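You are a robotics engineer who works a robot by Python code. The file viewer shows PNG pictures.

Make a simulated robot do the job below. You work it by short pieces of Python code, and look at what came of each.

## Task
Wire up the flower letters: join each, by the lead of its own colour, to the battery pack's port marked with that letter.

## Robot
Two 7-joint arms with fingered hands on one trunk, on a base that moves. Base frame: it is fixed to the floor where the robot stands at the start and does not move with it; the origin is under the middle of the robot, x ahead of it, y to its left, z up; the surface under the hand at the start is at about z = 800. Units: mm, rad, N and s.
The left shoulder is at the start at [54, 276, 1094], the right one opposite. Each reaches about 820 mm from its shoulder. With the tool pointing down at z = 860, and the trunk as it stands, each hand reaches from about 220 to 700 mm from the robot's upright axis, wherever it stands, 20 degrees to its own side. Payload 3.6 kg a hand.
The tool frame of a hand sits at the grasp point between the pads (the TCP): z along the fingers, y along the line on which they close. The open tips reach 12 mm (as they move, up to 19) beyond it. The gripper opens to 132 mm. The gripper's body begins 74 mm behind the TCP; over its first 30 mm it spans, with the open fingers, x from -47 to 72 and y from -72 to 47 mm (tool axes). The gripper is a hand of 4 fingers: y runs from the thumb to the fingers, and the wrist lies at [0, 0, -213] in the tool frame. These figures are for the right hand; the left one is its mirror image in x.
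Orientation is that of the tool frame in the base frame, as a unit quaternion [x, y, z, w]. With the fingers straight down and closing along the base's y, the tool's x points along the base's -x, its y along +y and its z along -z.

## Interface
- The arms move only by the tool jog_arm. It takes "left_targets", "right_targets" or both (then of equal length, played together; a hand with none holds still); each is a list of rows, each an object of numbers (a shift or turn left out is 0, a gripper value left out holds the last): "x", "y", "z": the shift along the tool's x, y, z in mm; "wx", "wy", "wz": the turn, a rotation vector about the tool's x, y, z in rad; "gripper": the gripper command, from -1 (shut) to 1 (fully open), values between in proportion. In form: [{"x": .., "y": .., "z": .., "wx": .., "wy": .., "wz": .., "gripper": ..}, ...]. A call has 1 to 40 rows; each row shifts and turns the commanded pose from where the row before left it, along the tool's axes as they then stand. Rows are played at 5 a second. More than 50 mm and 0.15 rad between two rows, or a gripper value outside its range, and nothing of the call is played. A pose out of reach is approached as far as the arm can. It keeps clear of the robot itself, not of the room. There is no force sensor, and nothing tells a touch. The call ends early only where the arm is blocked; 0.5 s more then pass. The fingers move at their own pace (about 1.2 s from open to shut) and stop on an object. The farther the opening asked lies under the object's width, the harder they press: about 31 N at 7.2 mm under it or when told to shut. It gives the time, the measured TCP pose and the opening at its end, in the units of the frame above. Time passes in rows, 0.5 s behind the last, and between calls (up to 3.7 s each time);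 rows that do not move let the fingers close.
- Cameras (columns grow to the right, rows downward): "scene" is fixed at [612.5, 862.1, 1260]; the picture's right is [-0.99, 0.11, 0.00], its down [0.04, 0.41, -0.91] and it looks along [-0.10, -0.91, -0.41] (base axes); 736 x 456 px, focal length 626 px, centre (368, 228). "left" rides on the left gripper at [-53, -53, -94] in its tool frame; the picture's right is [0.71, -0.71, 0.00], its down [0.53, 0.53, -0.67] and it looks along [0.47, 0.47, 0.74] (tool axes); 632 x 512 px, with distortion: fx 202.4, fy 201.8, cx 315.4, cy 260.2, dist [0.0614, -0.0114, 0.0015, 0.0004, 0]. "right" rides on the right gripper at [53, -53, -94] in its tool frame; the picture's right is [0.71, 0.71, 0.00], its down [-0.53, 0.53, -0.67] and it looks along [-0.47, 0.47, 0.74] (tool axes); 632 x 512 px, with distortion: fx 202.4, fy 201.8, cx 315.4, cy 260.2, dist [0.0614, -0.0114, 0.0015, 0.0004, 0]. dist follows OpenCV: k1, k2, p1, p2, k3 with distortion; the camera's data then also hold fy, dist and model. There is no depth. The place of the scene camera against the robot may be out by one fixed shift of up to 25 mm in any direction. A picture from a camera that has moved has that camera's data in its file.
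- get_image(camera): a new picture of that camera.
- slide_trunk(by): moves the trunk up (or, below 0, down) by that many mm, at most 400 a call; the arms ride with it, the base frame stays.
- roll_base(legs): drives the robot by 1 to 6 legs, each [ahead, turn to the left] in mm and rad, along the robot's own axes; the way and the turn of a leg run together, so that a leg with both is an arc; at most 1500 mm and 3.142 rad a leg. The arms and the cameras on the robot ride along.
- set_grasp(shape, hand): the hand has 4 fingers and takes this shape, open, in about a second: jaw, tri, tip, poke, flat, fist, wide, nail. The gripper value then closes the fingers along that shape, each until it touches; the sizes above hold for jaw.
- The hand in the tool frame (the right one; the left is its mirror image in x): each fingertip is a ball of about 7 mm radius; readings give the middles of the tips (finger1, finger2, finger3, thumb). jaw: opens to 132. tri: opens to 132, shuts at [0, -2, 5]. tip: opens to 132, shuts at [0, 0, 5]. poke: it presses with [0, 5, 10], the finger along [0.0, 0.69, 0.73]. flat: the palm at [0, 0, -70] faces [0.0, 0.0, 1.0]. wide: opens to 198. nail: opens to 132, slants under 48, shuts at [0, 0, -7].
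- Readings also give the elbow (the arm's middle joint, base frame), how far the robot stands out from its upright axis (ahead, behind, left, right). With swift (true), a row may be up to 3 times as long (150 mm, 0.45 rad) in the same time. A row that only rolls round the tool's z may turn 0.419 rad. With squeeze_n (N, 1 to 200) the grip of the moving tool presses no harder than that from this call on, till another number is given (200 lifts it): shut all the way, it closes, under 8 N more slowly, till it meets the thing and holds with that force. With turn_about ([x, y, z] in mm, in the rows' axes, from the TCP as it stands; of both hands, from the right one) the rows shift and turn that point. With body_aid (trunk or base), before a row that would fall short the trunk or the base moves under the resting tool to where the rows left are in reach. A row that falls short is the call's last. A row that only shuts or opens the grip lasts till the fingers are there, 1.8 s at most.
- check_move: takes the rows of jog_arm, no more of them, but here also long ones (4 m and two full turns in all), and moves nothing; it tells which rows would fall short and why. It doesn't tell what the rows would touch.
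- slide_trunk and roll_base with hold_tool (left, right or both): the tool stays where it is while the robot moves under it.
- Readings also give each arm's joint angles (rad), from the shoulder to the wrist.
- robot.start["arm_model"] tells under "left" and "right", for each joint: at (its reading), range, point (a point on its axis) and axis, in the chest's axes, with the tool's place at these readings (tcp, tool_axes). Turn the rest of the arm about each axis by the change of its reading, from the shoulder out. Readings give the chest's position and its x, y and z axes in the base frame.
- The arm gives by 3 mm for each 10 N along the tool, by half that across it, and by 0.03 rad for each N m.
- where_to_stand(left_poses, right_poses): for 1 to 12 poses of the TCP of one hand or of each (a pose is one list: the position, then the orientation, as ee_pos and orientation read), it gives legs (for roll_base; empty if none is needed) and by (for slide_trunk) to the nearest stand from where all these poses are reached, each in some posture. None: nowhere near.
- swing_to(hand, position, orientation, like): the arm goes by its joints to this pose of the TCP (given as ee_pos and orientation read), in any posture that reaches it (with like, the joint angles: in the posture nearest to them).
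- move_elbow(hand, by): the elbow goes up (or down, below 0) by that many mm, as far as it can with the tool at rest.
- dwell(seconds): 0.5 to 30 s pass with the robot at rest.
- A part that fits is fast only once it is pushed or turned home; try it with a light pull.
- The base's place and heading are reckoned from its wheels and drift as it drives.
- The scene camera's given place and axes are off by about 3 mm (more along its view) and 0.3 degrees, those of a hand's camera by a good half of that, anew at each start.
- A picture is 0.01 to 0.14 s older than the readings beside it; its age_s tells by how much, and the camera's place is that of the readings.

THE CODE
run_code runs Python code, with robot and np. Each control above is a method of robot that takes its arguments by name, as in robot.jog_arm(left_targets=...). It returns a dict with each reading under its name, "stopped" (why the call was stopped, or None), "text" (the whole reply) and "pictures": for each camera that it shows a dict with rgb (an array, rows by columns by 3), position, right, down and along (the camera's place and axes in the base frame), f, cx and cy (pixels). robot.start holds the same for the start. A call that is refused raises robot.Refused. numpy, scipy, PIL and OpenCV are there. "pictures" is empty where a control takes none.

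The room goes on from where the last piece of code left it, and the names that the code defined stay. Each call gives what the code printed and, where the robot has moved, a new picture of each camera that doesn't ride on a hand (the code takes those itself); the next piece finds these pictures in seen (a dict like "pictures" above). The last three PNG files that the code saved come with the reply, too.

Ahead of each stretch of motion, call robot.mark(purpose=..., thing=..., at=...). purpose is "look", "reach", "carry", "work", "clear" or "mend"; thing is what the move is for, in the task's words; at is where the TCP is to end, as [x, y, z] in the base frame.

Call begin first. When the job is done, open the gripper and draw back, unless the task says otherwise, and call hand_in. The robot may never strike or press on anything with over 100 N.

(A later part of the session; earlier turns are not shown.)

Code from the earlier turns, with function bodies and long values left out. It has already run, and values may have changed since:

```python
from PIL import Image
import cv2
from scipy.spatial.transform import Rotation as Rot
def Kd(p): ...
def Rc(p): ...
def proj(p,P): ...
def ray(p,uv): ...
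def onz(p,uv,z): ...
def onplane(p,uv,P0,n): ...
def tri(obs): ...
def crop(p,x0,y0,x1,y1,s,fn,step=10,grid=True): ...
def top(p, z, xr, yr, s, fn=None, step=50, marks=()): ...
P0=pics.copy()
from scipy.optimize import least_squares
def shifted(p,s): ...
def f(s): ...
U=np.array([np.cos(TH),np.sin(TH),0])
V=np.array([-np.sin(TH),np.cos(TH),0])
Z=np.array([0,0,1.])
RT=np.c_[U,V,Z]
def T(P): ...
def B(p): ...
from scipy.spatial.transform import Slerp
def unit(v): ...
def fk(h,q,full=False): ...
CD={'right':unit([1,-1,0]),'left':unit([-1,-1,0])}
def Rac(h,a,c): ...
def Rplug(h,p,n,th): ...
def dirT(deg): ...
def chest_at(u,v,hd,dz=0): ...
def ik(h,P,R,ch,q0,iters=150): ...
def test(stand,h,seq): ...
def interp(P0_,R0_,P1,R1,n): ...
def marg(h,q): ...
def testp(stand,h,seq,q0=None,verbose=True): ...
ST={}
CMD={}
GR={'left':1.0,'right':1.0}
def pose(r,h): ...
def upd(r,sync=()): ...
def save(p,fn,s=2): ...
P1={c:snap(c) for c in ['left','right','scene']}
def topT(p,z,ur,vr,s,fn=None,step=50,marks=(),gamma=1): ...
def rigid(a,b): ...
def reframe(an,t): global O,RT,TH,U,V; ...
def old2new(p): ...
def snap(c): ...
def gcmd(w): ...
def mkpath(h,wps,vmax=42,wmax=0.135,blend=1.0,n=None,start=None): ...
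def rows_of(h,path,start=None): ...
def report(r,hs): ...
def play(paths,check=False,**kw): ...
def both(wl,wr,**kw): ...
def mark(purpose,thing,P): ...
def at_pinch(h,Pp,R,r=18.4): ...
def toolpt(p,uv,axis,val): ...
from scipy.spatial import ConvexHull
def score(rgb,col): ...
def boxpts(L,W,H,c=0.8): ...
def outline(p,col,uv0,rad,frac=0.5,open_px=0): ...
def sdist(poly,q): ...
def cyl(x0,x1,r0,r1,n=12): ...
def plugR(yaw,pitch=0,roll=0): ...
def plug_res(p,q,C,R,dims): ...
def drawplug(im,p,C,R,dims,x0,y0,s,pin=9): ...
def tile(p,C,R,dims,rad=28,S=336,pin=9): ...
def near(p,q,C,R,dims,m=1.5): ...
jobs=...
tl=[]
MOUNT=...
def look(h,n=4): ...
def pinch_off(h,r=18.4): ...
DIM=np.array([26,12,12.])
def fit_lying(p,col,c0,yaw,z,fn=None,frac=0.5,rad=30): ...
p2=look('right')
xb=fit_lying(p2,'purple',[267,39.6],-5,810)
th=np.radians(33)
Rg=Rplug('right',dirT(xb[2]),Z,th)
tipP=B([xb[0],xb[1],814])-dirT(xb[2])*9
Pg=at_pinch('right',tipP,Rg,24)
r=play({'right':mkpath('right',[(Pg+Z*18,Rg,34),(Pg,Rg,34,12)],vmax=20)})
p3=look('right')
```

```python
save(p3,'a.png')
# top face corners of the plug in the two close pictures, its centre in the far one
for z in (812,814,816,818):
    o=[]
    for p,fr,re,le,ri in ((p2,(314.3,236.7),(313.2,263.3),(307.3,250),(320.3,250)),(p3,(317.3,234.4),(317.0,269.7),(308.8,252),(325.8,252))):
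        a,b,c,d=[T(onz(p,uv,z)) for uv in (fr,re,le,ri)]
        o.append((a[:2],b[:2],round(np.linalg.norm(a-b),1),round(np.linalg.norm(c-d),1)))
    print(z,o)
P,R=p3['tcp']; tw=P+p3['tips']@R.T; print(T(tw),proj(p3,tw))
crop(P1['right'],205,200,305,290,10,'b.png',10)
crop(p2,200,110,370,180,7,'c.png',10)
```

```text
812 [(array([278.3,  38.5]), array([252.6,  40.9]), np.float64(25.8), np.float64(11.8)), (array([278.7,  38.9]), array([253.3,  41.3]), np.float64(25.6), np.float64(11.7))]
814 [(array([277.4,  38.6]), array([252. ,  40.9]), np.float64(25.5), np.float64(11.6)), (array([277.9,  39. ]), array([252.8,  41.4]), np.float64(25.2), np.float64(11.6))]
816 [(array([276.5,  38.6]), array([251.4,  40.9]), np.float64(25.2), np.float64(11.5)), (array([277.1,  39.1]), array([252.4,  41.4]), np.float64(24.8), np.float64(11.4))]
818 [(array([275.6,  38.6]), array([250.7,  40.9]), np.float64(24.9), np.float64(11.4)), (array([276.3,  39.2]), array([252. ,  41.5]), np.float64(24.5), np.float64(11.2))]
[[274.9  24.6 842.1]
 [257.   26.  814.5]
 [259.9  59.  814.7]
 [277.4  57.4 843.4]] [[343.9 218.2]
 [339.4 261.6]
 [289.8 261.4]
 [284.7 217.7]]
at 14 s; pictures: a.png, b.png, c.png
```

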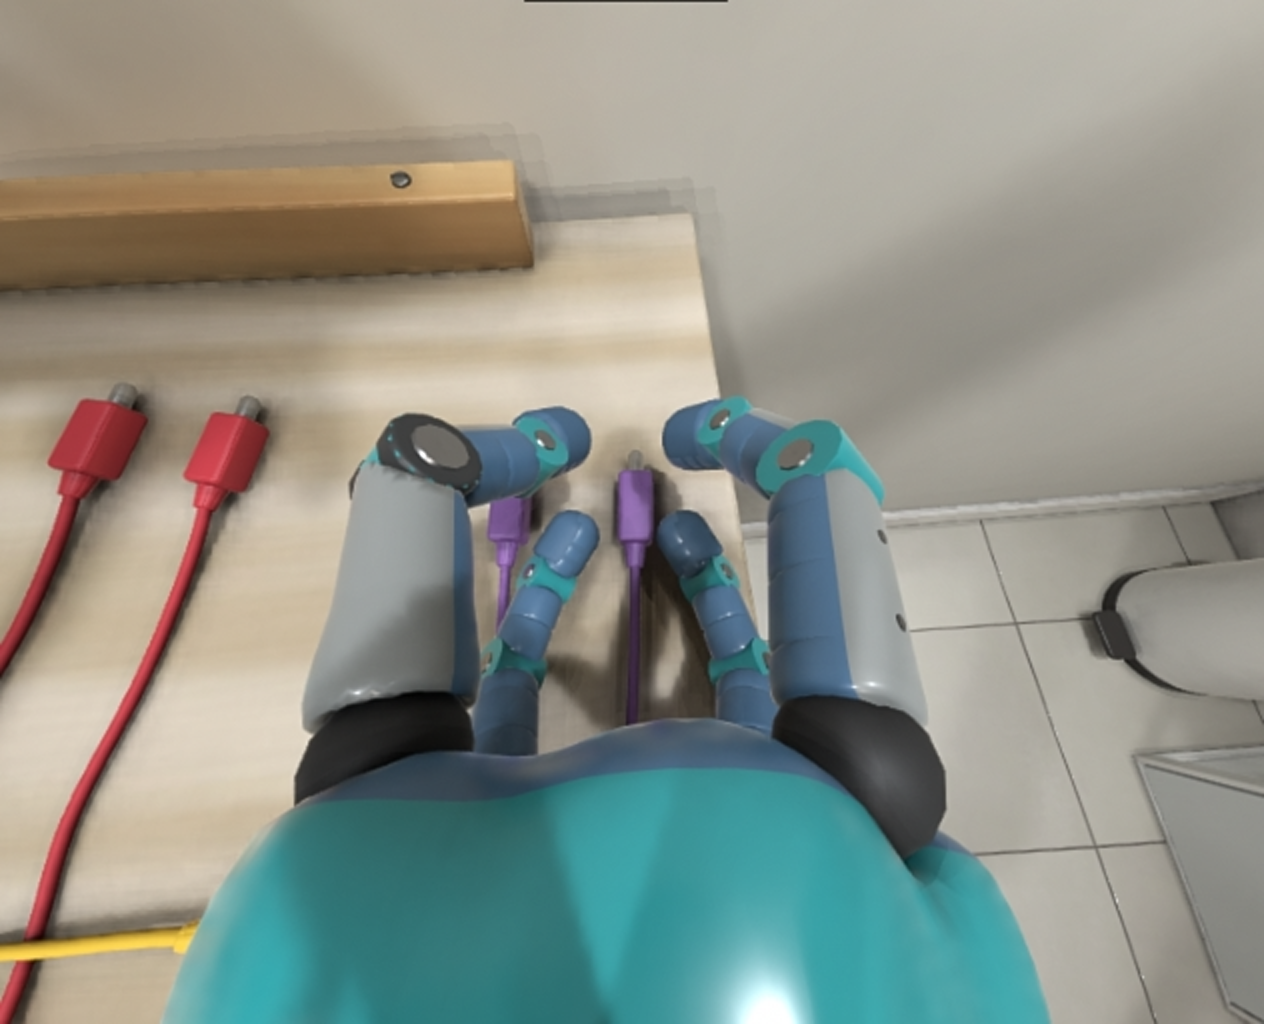

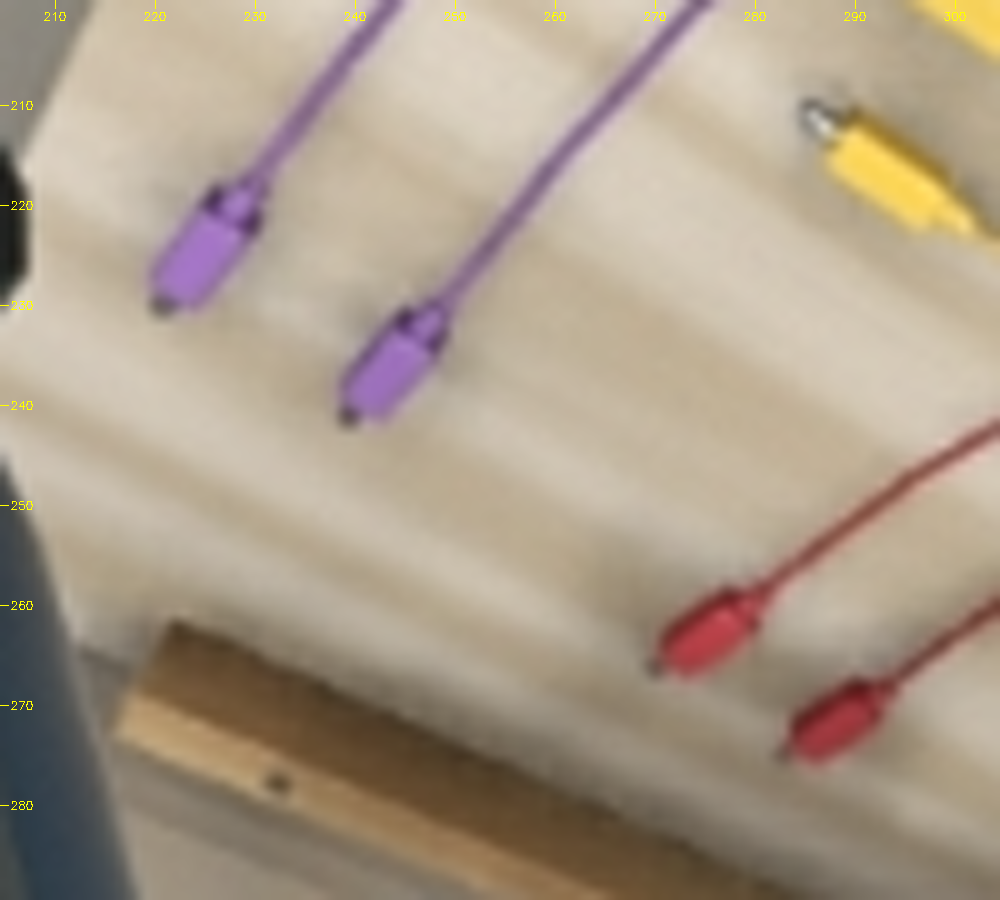

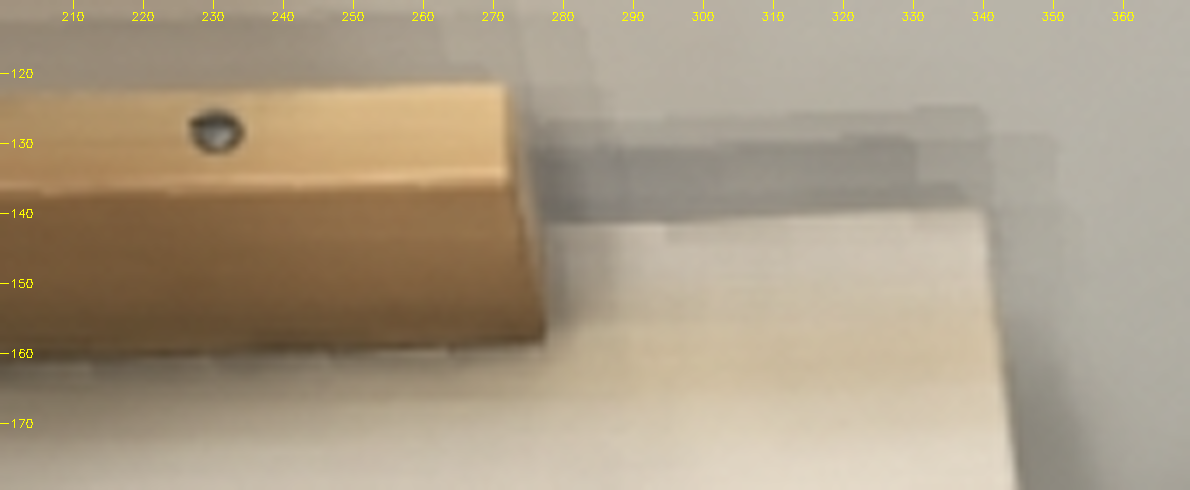

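```python
tl=[]
for k,(col,c0,yaw,views) in {'R2':('red',[306,222,808],-11,[p2,p3]),'R1':('red',[299,180,808],-11,[p2,p3])}.items():
    x=np.r_[c0,yaw,26,12,12]
    qs0=[outline(p,col,proj(p,B(c0))[0],34,0.55) for p in views]
    if k=='R1': qs0[0]=qs0[0][qs0[0][:,0]<163]
    for it,m in enumerate((5,3,2,1.2,1.0)):
        qs=[near(p,q,B(x[:3]),plugR(x[3]),x[4:],m) for p,q in zip(views,qs0)]
        x=least_squares(lambda x:np.concatenate([plug_res(p,q,B(x[:3]),plugR(x[3]),x[4:]) for p,q in zip(views,qs)]+[0.2*(x[4:]-[26,12,12])]),x,loss='soft_l1',f_scale=0.3).x
    print(k,x)
    tl.append(np.vstack([tile(p,B(x[:3]),plugR(x[3]),x[4:],rad=34,S=476) for p in views]))
Image.fromarray(np.hstack(tl)).save('a.png')
for a,b in (((277.3,158.3),(266.3,132.7)),((340,139.3),(346,106.3))):
    X,e=tri([(p2,a),(p3,b)]); print(T(X),e)
X,e=tri([(p2,(277.3,158.3)),(P1['right'],(222,261.5))]); print(T(X),e)
```

```text
R2 [308.5 228.4 804.1 -12.   25.2  11.4  11.2]
R1 [299.8 183.8 805.  -12.3  25.2  11.9  10.9]
[383.3  74.8 798.7] [array([ 0., -0.]), array([-0.,  0.])]
[405.5   1.9 799.4] [array([0.1, 0.1]), array([-0.1, -0.1])]
[342.2  67.9 841.5] [array([-0.9, -1.4]), array([-0. , -0.5])]
at 14 s; pictures: a.png
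```

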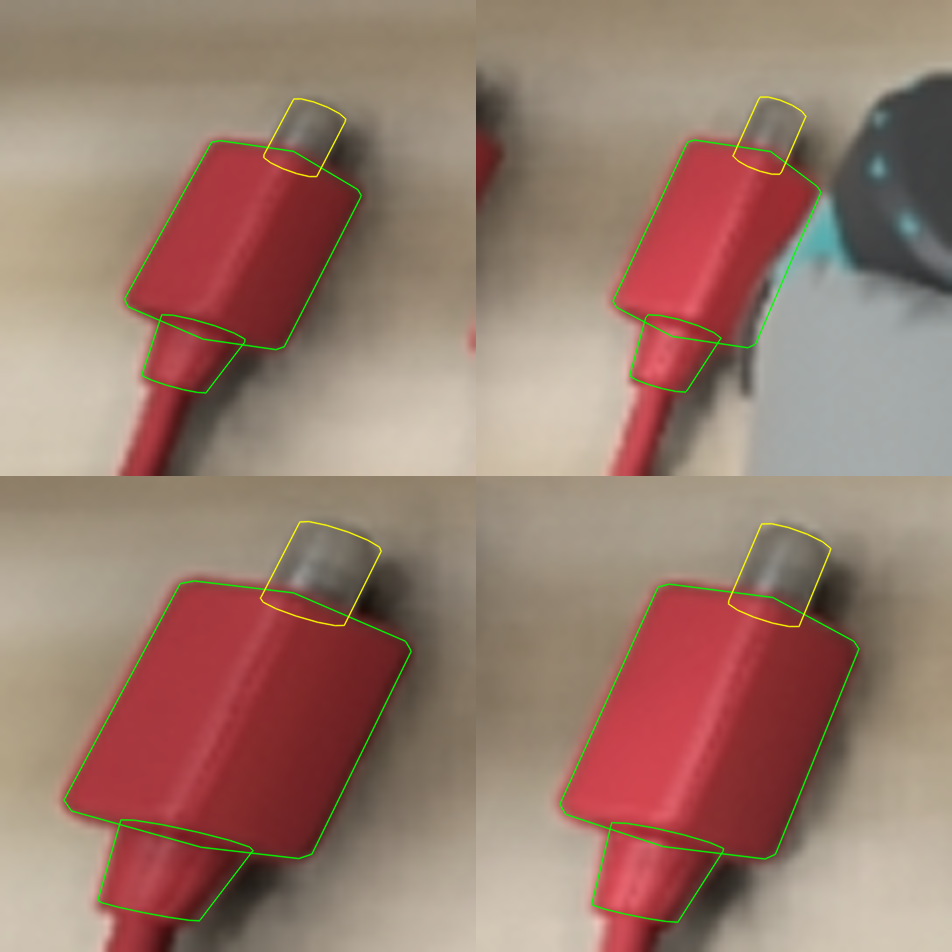

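```python
def hold(h,n,w=None):
    P,R=CMD[h]; return [(P,R,(GR[h]+1)*66 if w is None else w)]*n
P,R=CMD['right']; d=dirT(-5); l=dirT(85)
P1_=P-d*1.8-l*2.2
mark('reach','purple lead',P1_-Z*9)
pth=[(P-d*1.2-l*1.6-Z*3,R,34),(P1_-Z*6,R,34),(P1_-Z*7.5,R,30),(P1_-Z*8.8,R,26),(P1_-Z*9,R,26),(P1_-Z*9,R,0),(P1_-Z*9,R,0)]
r=play({'right':pth}); print(r['right_fingertips'])
p4=look('right'); crop(p4,250,190,380,330,8,'b.png',10)
P,R=p4['tcp']; tw=P+p4['tips']@R.T; print(T(tw))
```

```text
right tcp [258.4  38.1 823.6] err [ 0.1 -0.1  1.6] rot [1. 3. 0.] gap 21.4 q [ 1.7   0.8  -2.04  2.    0.29 -1.14 -1.76] el [  13. -149. 1133.]
[[-14.1, -0.3, -15.9], [0.8, 14.3, 1.6], [-14.0, 0.5, 2.4], [0.3, -1.8, -3.6]]
[[240.1  50.4 824.3]
 [253.   28.4 814.9]
 [255.   48.5 813.9]
 [255.7  39.9 827. ]]
at 21 s; pictures: scene, b.png
```

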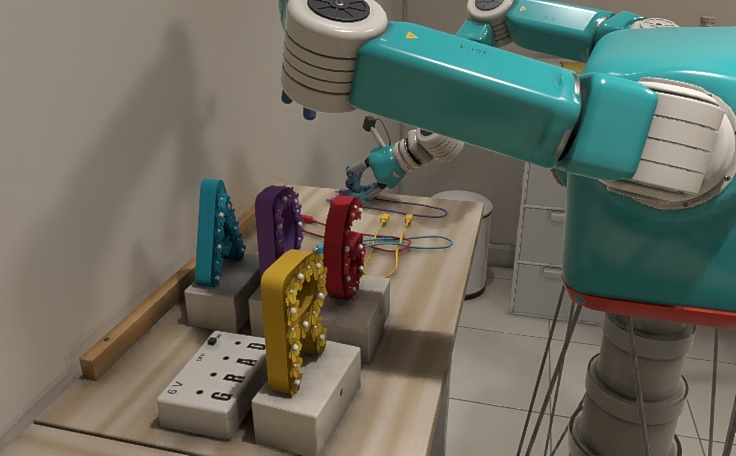

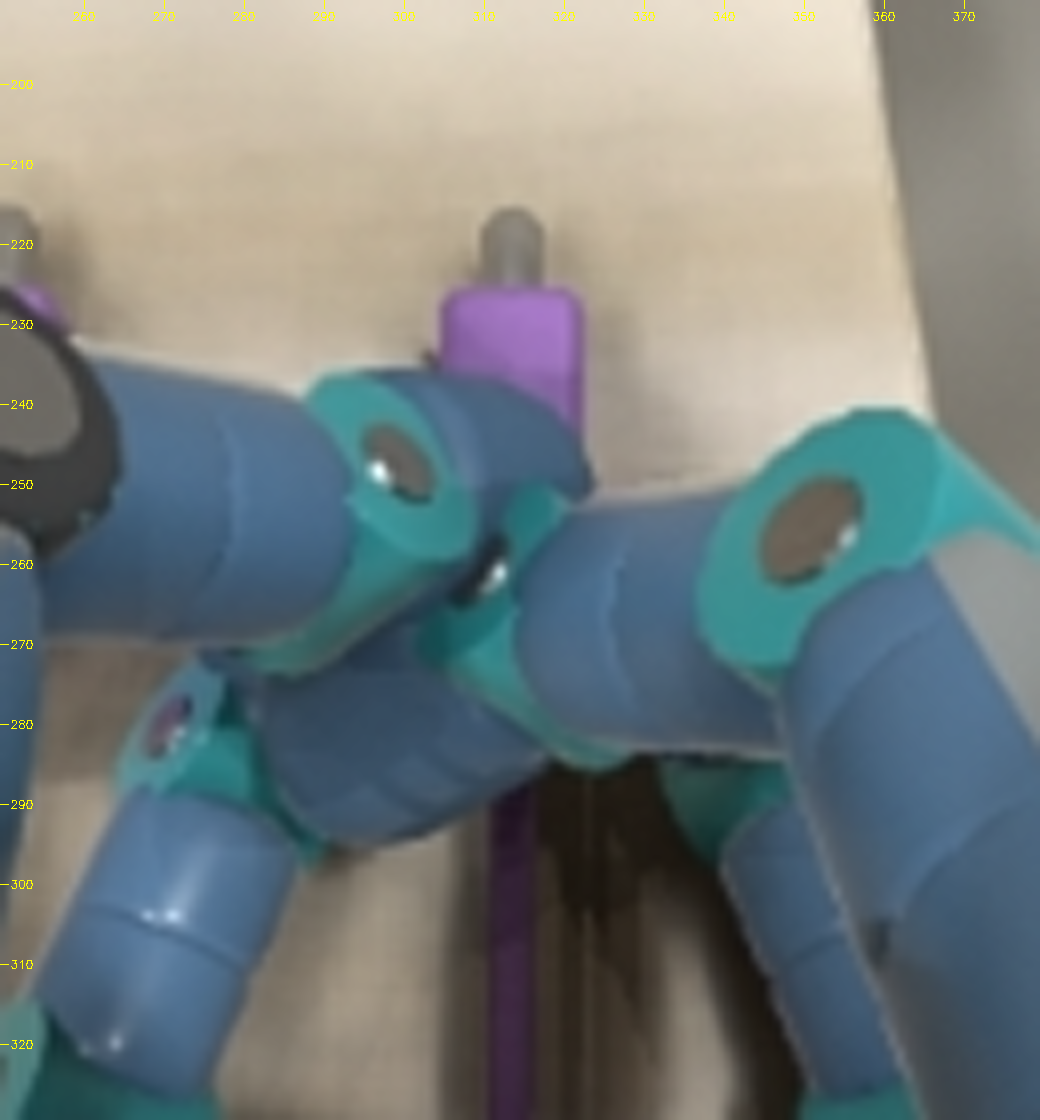

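```python
s=look('scene',8); crop(s,320,140,410,215,12,'a.png',10)
save(p4,'b.png')
```

```text
at 24 s; pictures: a.png, b.png
```

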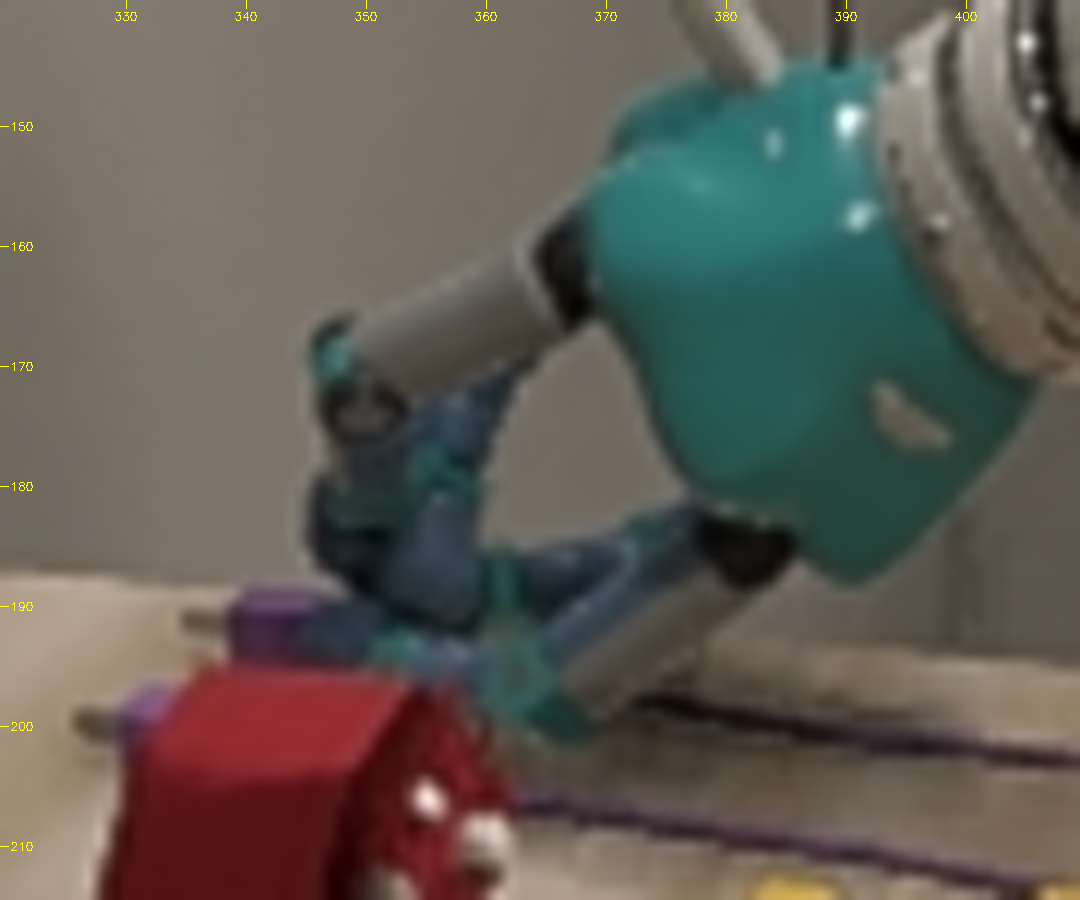

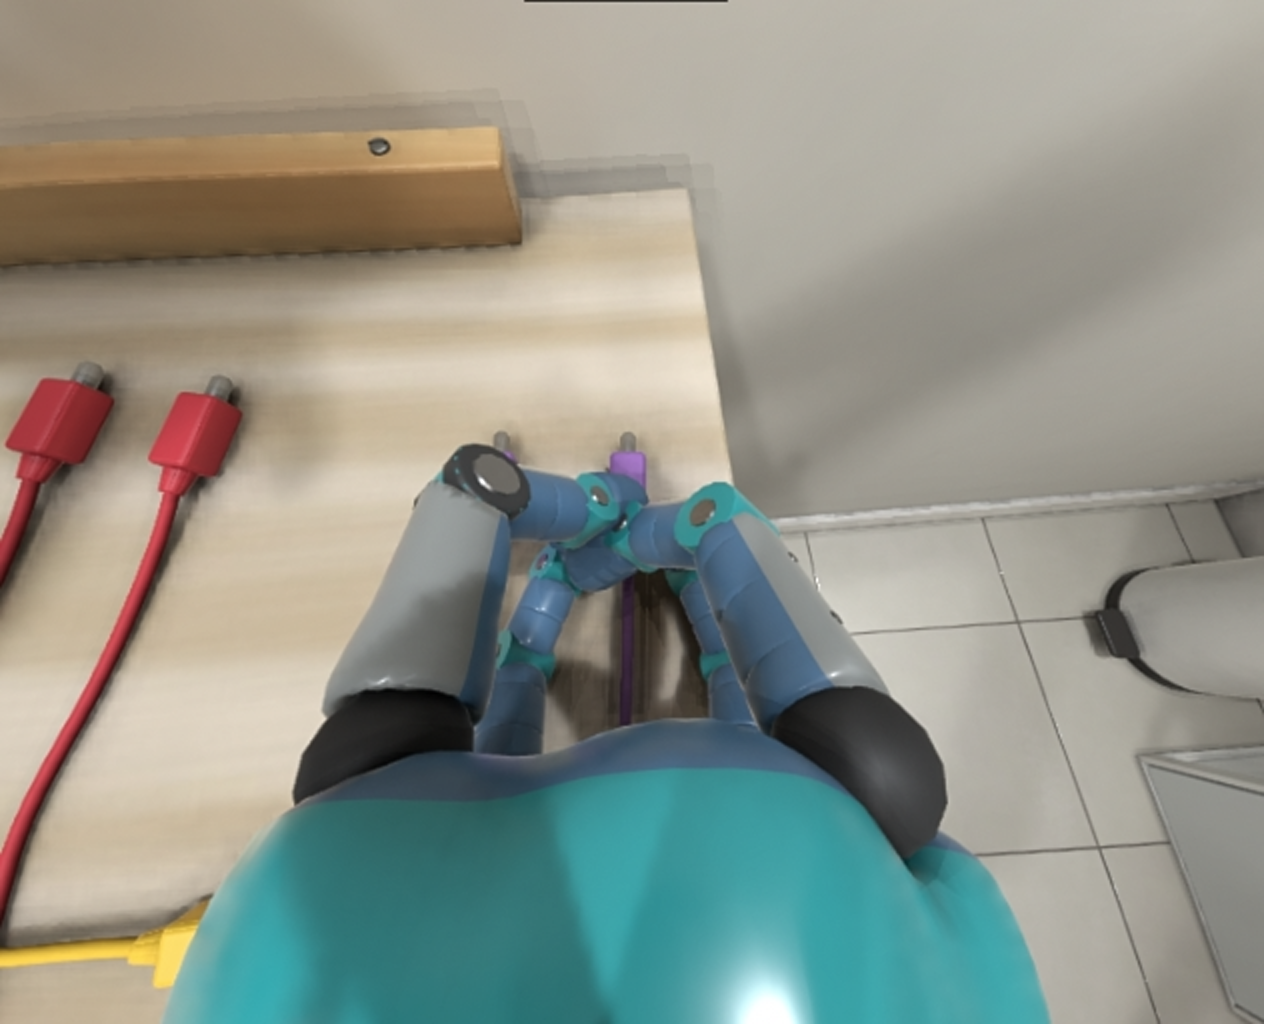

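```python
P,R=CMD['right']
mark('carry','purple lead',P+Z*35)
r=play({'right':mkpath('right',[(P+Z*35,R)],vmax=12)}); print(r['right_fingertips'])
p5=look('right'); crop(p5,250,190,380,330,8,'b.png',10)
s=look('scene',8); crop(s,320,125,410,215,10,'a.png',10)
```

```text
right tcp [259.8  39.5 857.9] err [1.5 1.3 0.9] rot [1. 3. 0.] gap 21.4 q [ 1.78  0.85 -2.02  2.05  0.37 -1.12 -1.8 ] el [   4. -157. 1162.]
[[-14.1, -0.3, -15.9], [0.8, 14.3, 1.6], [-14.0, 0.5, 2.4], [0.3, -1.8, -3.6]]
at 28 s; pictures: scene, b.png, a.png
```

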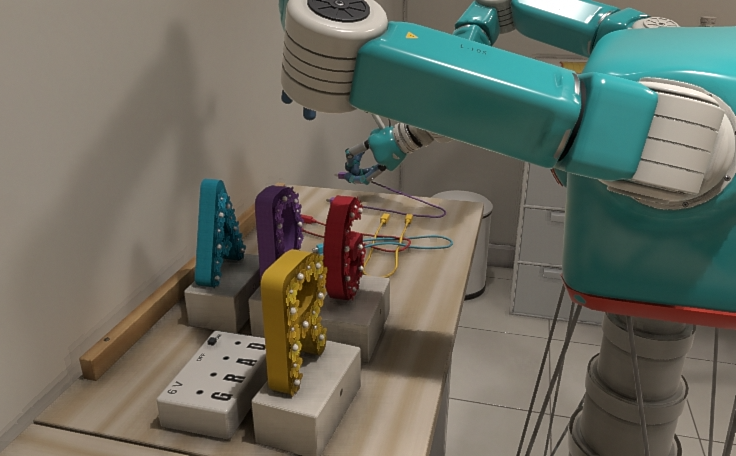

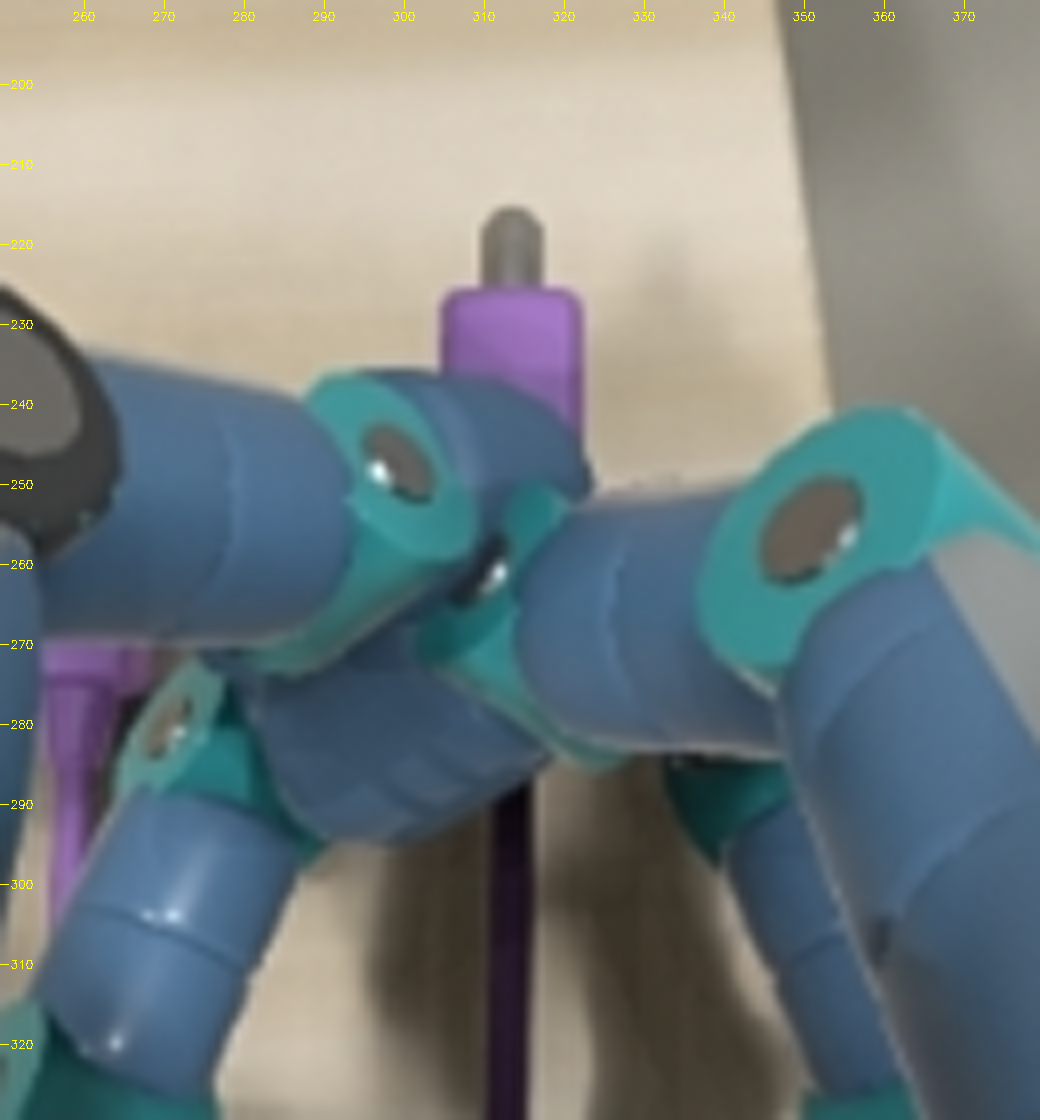

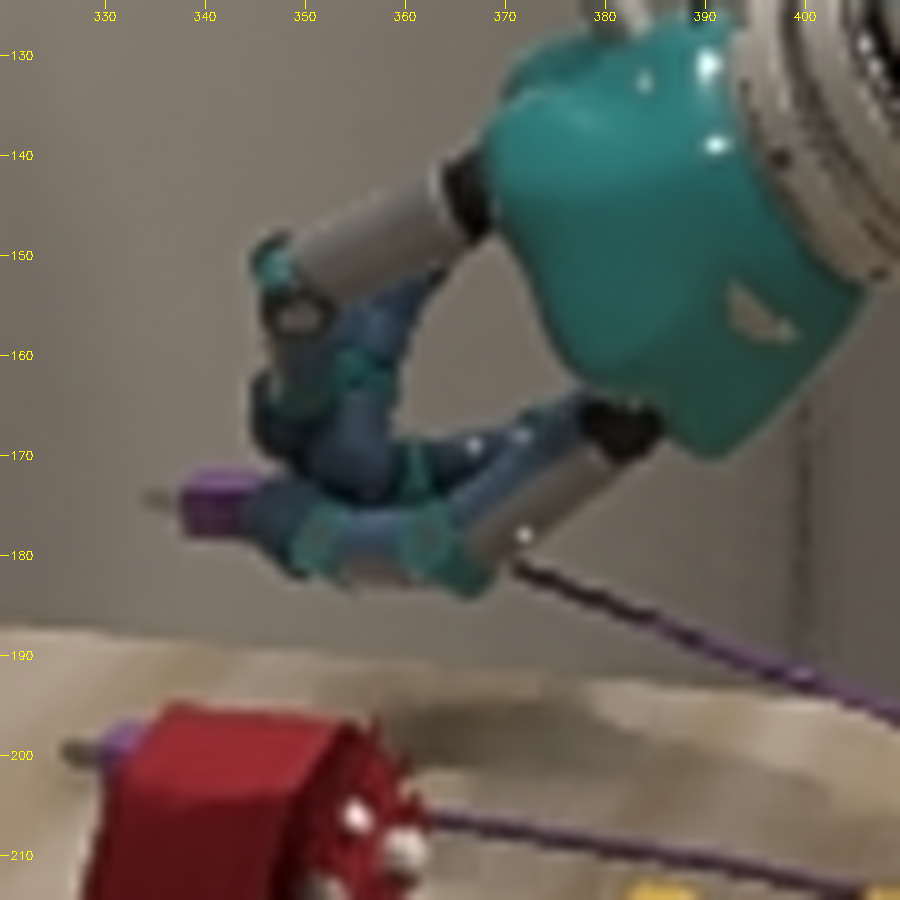

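```python
xa=fit_lying(p3,'purple',[271,84],-5,806) if False else np.array([270.5,84,-5.])
print(T(onz(p2,(266.2,248.5),812)),T(onz(p2,(263.5,262),812)))
RgL=Rplug('left',dirT(-5),Z,th)
def grasp_tcp(x,dz=0,back=0): # TCP for a lying plug x=(u,v,yaw)
    return B([x[0],x[1],822.6+dz])-dirT(x[2])*(7.6+back)
preL=grasp_tcp(xa,36,10)
P,R=CMD['right']
pth=both([(preL+Z*70+V*60-U*20,Slerp([0,1],Rot.from_matrix([CMD['left'][1],RgL]))(0.75).as_matrix(),50),(preL,RgL,34)],[(B([235,-75,900]),R)])
play(pth,check=True)
for i in range(0,len(pth['left']),2): print(T(pth['left'][i][0]),T(pth['right'][i][0]))
```

```text
[269.   82.6 812. ] [256.3  84.7 812. ]
12 rows: every row is in reach
left fingertips at the last pose, as now bent (base frame): [[557.0, -226.0, 901.0], [507.0, -201.0, 814.0], [461.0, -293.0, 814.0], [511.0, -319.0, 901.0]]
right fingertips at the last pose, as now bent (base frame): [[418.0, -383.0, 902.0], [422.0, -407.0, 892.0], [431.0, -390.0, 892.0], [428.0, -398.0, 905.0]]
[ 200.6  312.5 1055.4] [258.2  38.  857. ]
[ 208.7  270.8 1023.7] [256.   27.  861.2]
[217.6 225.  989. ] [249.9  -2.5 872.4]
[226.4 179.3 954.2] [243.4 -34.2 884.5]
[237.2 132.8 913.7] [237.3 -63.8 895.7]
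[252.   88.6 862.2] [235.  -74.8 899.9]
at 30 s; pictures: scene
```

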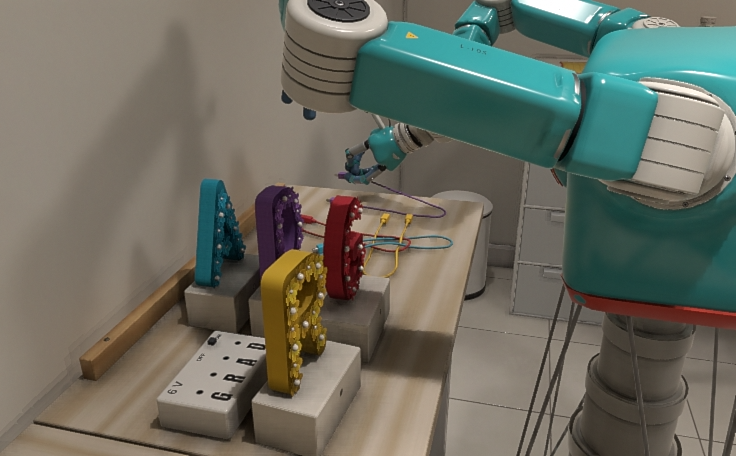

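```python
mark('reach','purple lead',preL)
r=play(pth)
q1=look('left'); save(q1,'a.png'); crop(q1,250,190,380,330,8,'b.png',10)
P,R=q1['tcp']; tw=P+q1['tips']@R.T; print(q1['tips'],T(tw),proj(q1,tw))
xa=fit_lying(q1,'purple',[269,83],-5,806,'c.png'); print(xa)
```

```text
left tcp [253.4  86.1 861.2] err [0.4 0.6 2.6] rot [-2. -4. -2.] gap 33.6 q [ 1.63 -0.04 -1.53  1.2  -2.59  1.45  1.02] el [  77.  380. 1055.]
right tcp [235.7 -75.2 900.3] err [ 0.7 -0.2  0.3] rot [1. 3. 0.] gap 21.4 q [ 1.86  1.24 -2.14  2.17  0.28 -0.89 -1.91] el [ -82. -241. 1199.]
[[-23.9   0.    4.9]
 [ -0.4  23.9   4.8]
 [ 23.3   0.    5.3]
 [ -0.1 -24.3   5. ]] [[268.8 101.3 872.2]
 [250.6 103.2 844.1]
 [248.   69.6 844. ]
 [266.   67.4 872.5]] [[284.7 220.2]
 [289.2 264.2]
 [339.6 263.7]
 [345.8 219.7]]
[273.5  78.5   8. ]
at 34 s; pictures: scene, a.png, b.png, c.png
```

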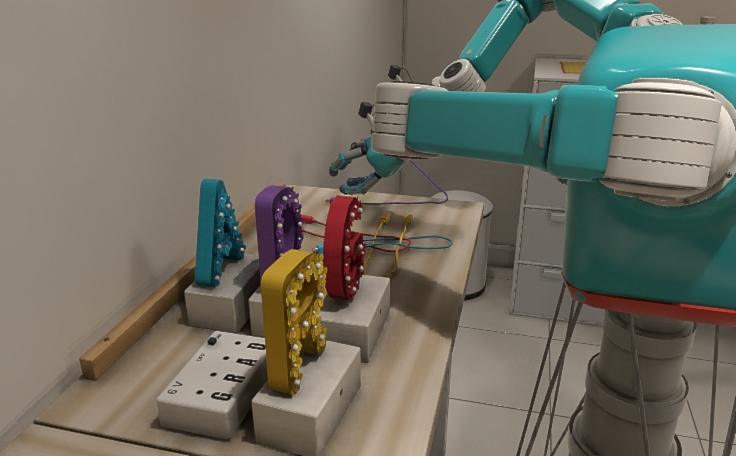

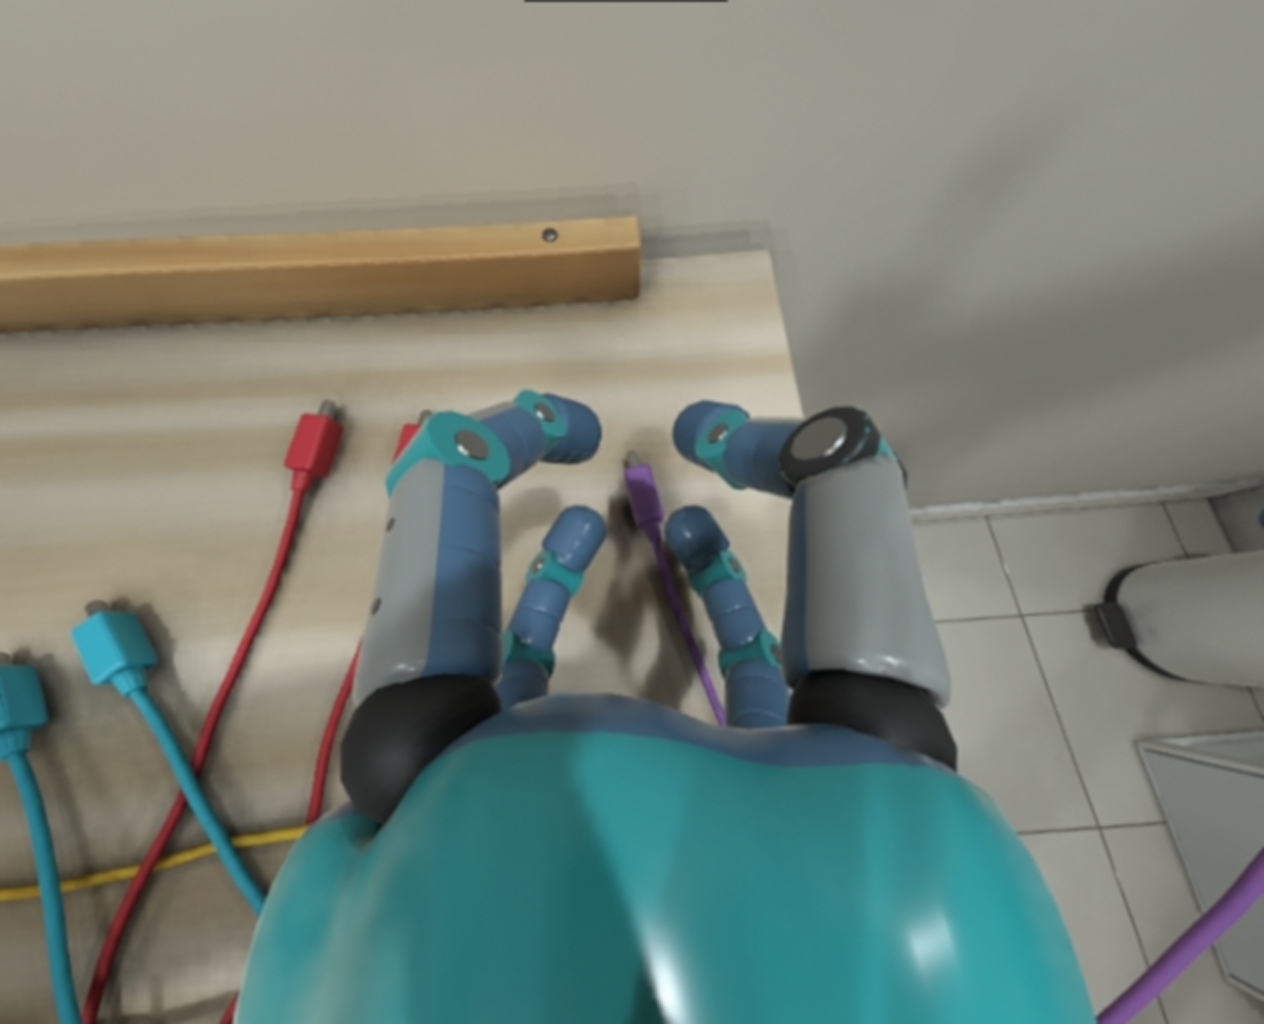

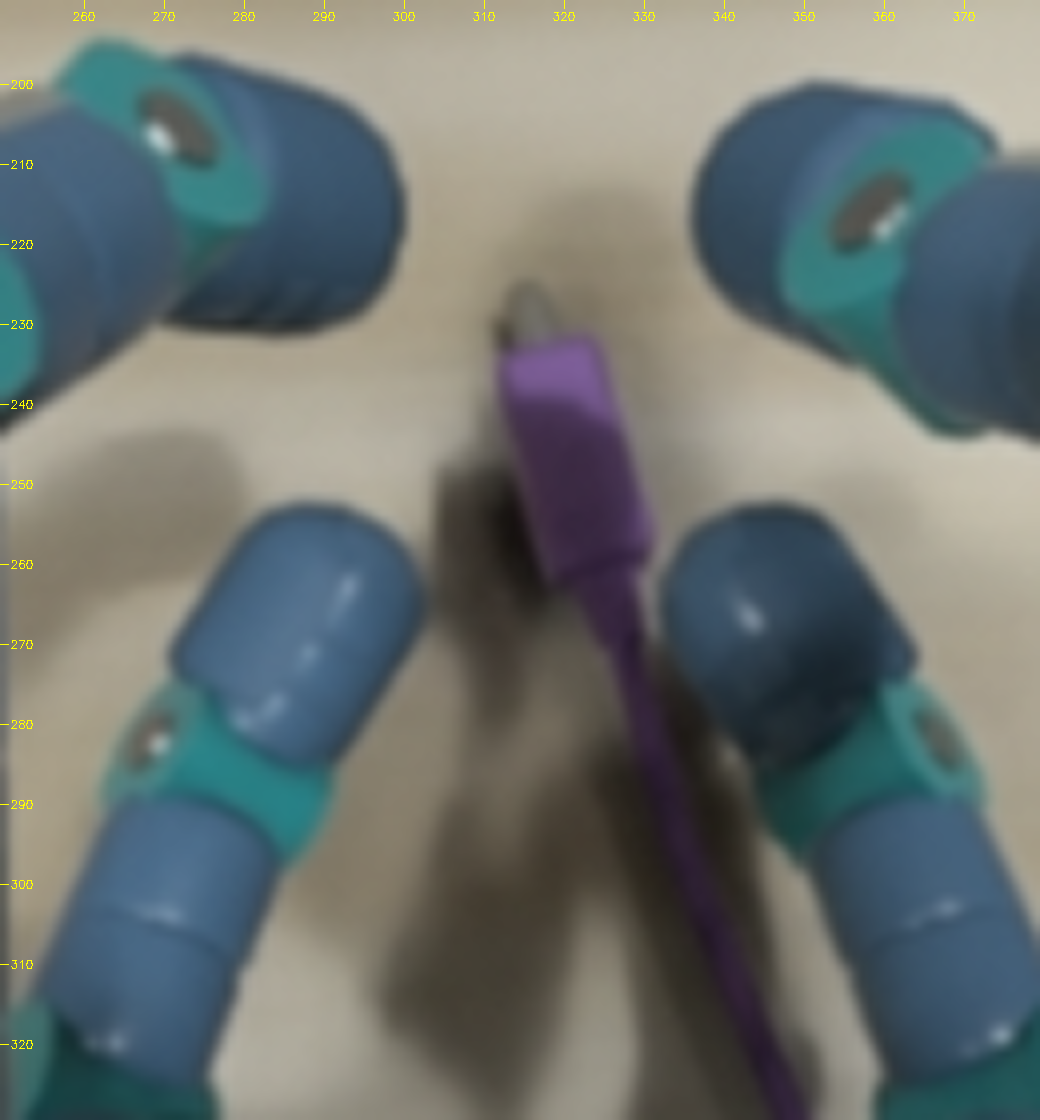

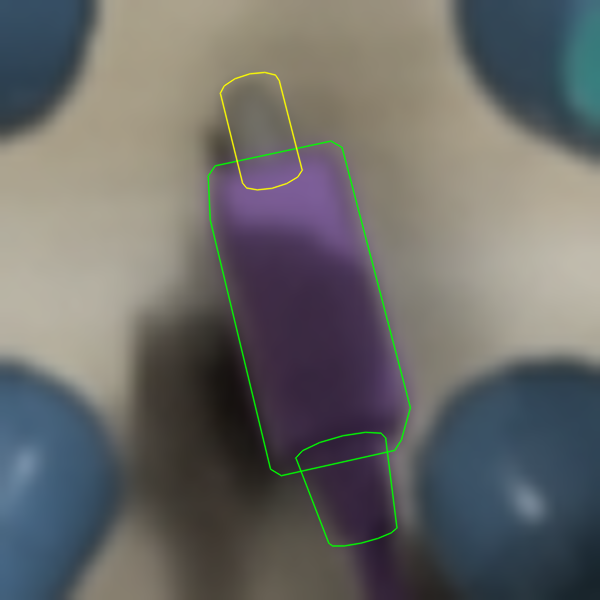

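```python
CORR={'left':np.array([-2.2,0.8,0]),'right':np.array([0.5,-0.8,0])}   # camera axes
def fix(p,h):
    q=dict(p); q['position']=p['position']+Rc(p).T@CORR[h]; return q
_look=look
def look(h,n=4):
    p=_look(h,n)
    return p if h=='scene' else fix(p,h)
q1=fix(q1,'left'); p2,p3,p4,p5=[fix(p,'right') for p in (p2,p3,p4,p5)]
crop(q1,250,100,400,160,8,'a.png',10)
for p,a,b in ((p2,(277.3,158.3),(340,139.3)),(p3,(266.3,132.7),(346,106.3)),(q1,(319.3,148),(384,124.7))):
    print(T(onz(p,a,800)),T(onz(p,b,800)))
print(fit_lying(p3,'purple',[266,40],-5,806))
print(fit_lying(q1,'red',[308,226],-12,806),fit_lying(p2,'red',[308,226],-12,806))
xa=fit_lying(q1,'purple',[272,80],8,806,frac=0.6); print(xa)
print('in hand ref',T(p4['tcp'][0]),T(p5['tcp'][0]))
```

```text
[383.   74.1 800. ] [406.1   1.5 800. ]
[382.9  74.  800. ] [405.6   1.3 800. ]
[383.8  72.  800. ] [406.4   0.8 800. ]
[266.5  39.3  -4.9]
[308.  222.9 -10.8] [308.  226.1 -11.8]
[272.3  80.6   5.8]
in hand ref [257.8  38.7 823.8] [259.6  39.1 859. ]
at 34 s; pictures: a.png
```

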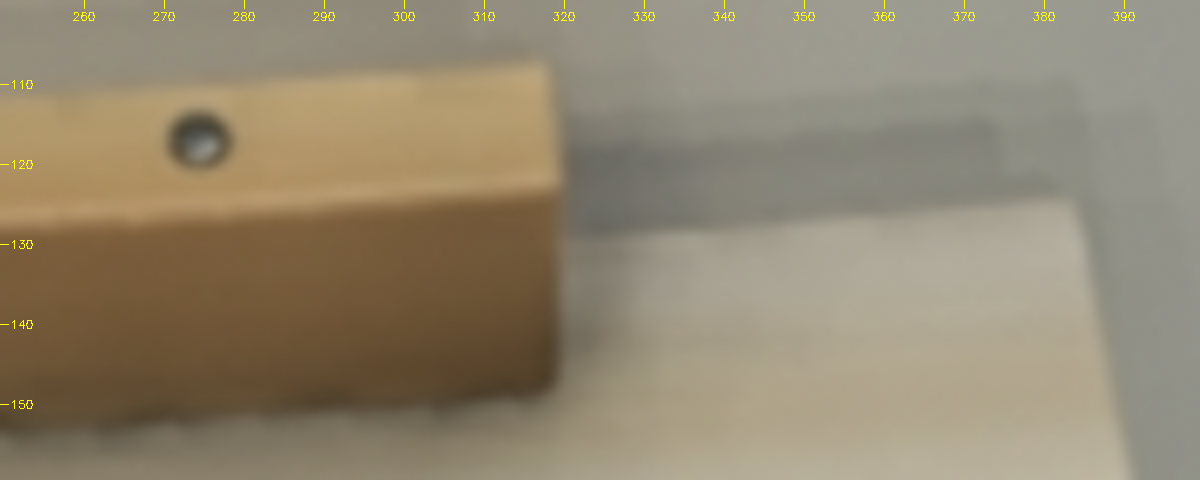

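```python
OFF={'right':np.array([0.9,0.6,1.2])@RT.T,'left':0.7*(q1['tcp'][0]-CMD['left'][0])}
print(OFF['left']@RT)
def grasp_tcp(x,dz=0,back=0): return B([x[0],x[1],823.3+dz])-dirT(x[2])*(8+back)
def descend(h,x,thing):
    R=Rplug(h,dirT(x[2]),Z,th); P=grasp_tcp(x,3)-OFF[h]
    mark('reach',thing,P)
    return play({h:mkpath(h,[(P+Z*14,R,34),(P,R,34,10)],vmax=20)})
def closeup(h,d=np.zeros(3)):
    P,R=CMD[h]; P=P+d
    return [(P-Z*0.5,R,34),(P-Z*1.7,R,30),(P-Z*2.8,R,26),(P-Z*3,R,26),(P-Z*3,R,0),(P-Z*3,R,0)]
xa[2]=7.5
r=descend('left',xa,'purple lead')
q2=look('left'); crop(q2,250,190,380,330,8,'b.png',10)
x2=fit_lying(q2,'purple',xa[:2],xa[2],806,'c.png',frac=0.6); print(x2,T(q2['tcp'][0]),T(grasp_tcp(x2,3)))
```

```text
[0.7 0.1 1.5]
left tcp [253.5  86.4 860.8] err [-10.2   6.9  36. ] rot [   1.   -1. -203.] gap 33.6 q [ 1.63 -0.04 -1.53  1.18 -2.58  1.45  1.02] el [  78.  379. 1056.]
[272.6  80.1   6.4] [254.2  85.3 860.6] [264.6  79.2 826.3]
at 36 s; pictures: scene, b.png, c.png
```

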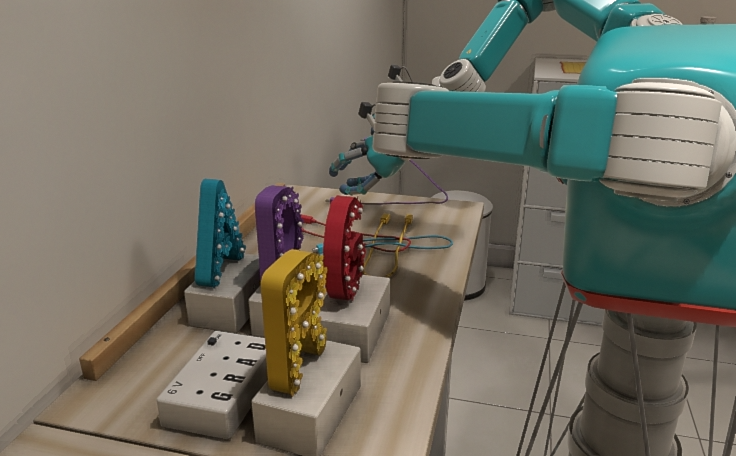

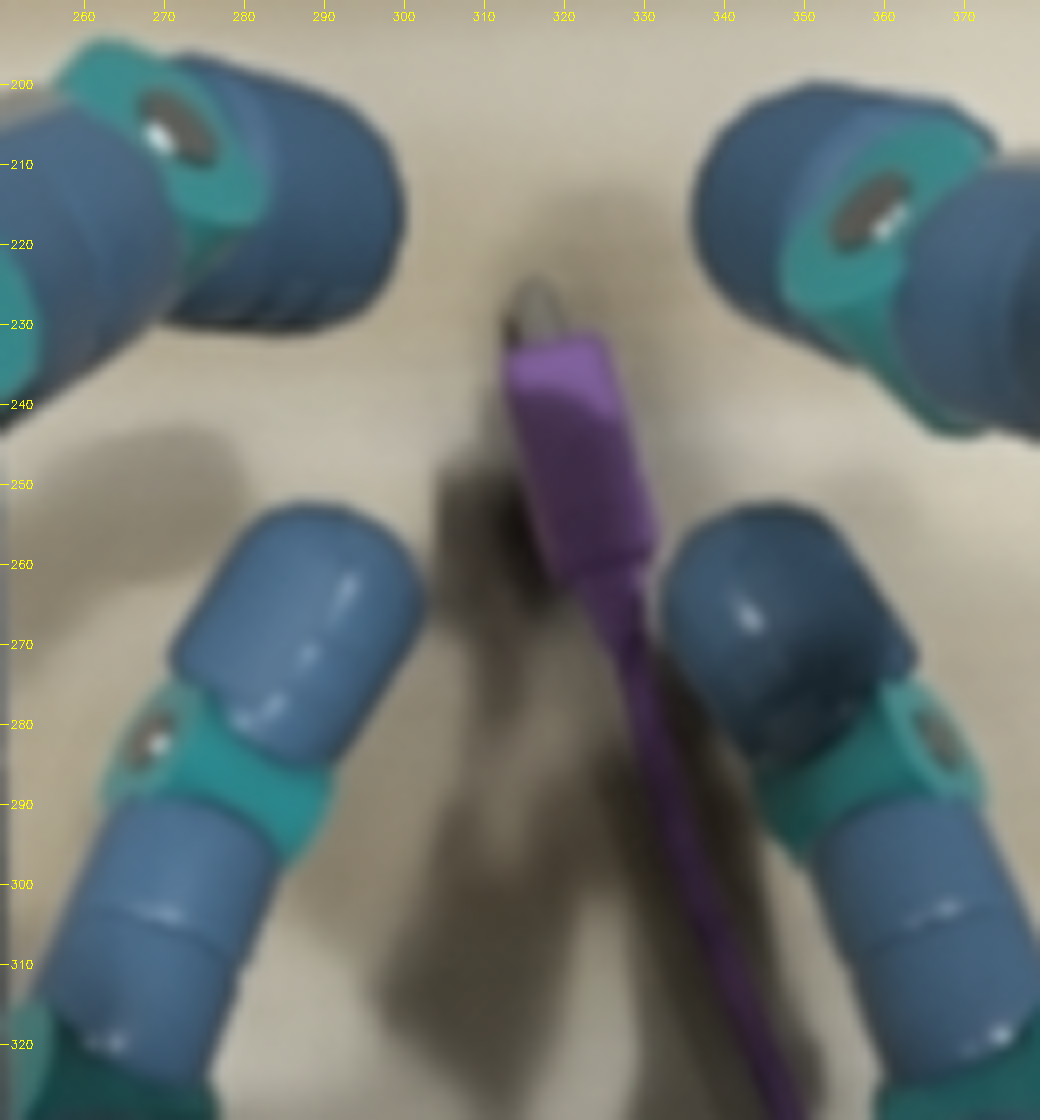

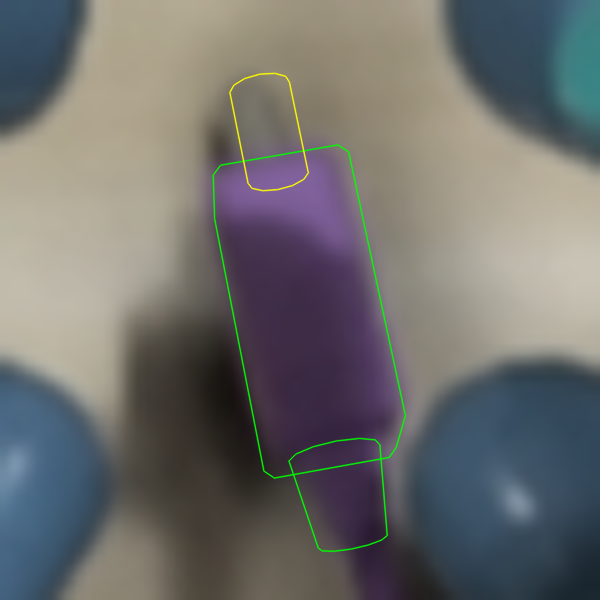

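```python
print(ST['r']['text'])
```

```text
time: 34.9
left_ee_pos: [506.5, -257.9, 860.8]
left_orientation: [-0.145, 0.866, -0.277, 0.389]
left_finger_gap: 33.6
left_shape: jaw
left_fingertips: [[-23.9, 0.0, 4.9], [-0.4, 23.9, 4.8], [23.3, 0.0, 5.3], [-0.1, -24.3, 5.0]]
left_joint angles: [1.63, -0.045, -1.532, 1.182, -2.585, 1.454, 1.025]
left_elbow: [453.0, 79.2, 1055.7]
left hand out of reach, approached as far as the arm can: row 2 (row 2: the arm would meet the robot's body; short by 8.0 mm and 0.087 rad)
right_ee_pos: [429.8, -401.4, 900.2]
right_orientation: [0.713, -0.515, 0.47, -0.076]
right_finger_gap: 21.4
right_shape: jaw
right_fingertips: [[-14.1, -0.3, -15.9], [0.8, 14.3, 1.6], [-14.0, 0.5, 2.4], [0.3, -1.8, -3.6]]
right_joint angles: [1.861, 1.241, -2.142, 2.169, 0.278, -0.894, -1.913]
right_elbow: [73.6, -436.8, 1198.9]
left joints allow a turn about the tool's z of: [0.0, -2.094]
trunk travel left (down, up): [-350.0, 326.0]
robot x, y, heading: [88.6, 122.0, -0.522]
stands out: [577.0, 260.0, 358.0, 566.0]
chest position: [98.7, 113.1, 1075.4]
chest axes: [[0.869, -0.4909, -0.0627], [0.4919, 0.8707, 0.0001], [0.0545, -0.0309, 0.998]]
at 36 s; pictures: none, as the robot has not moved
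```

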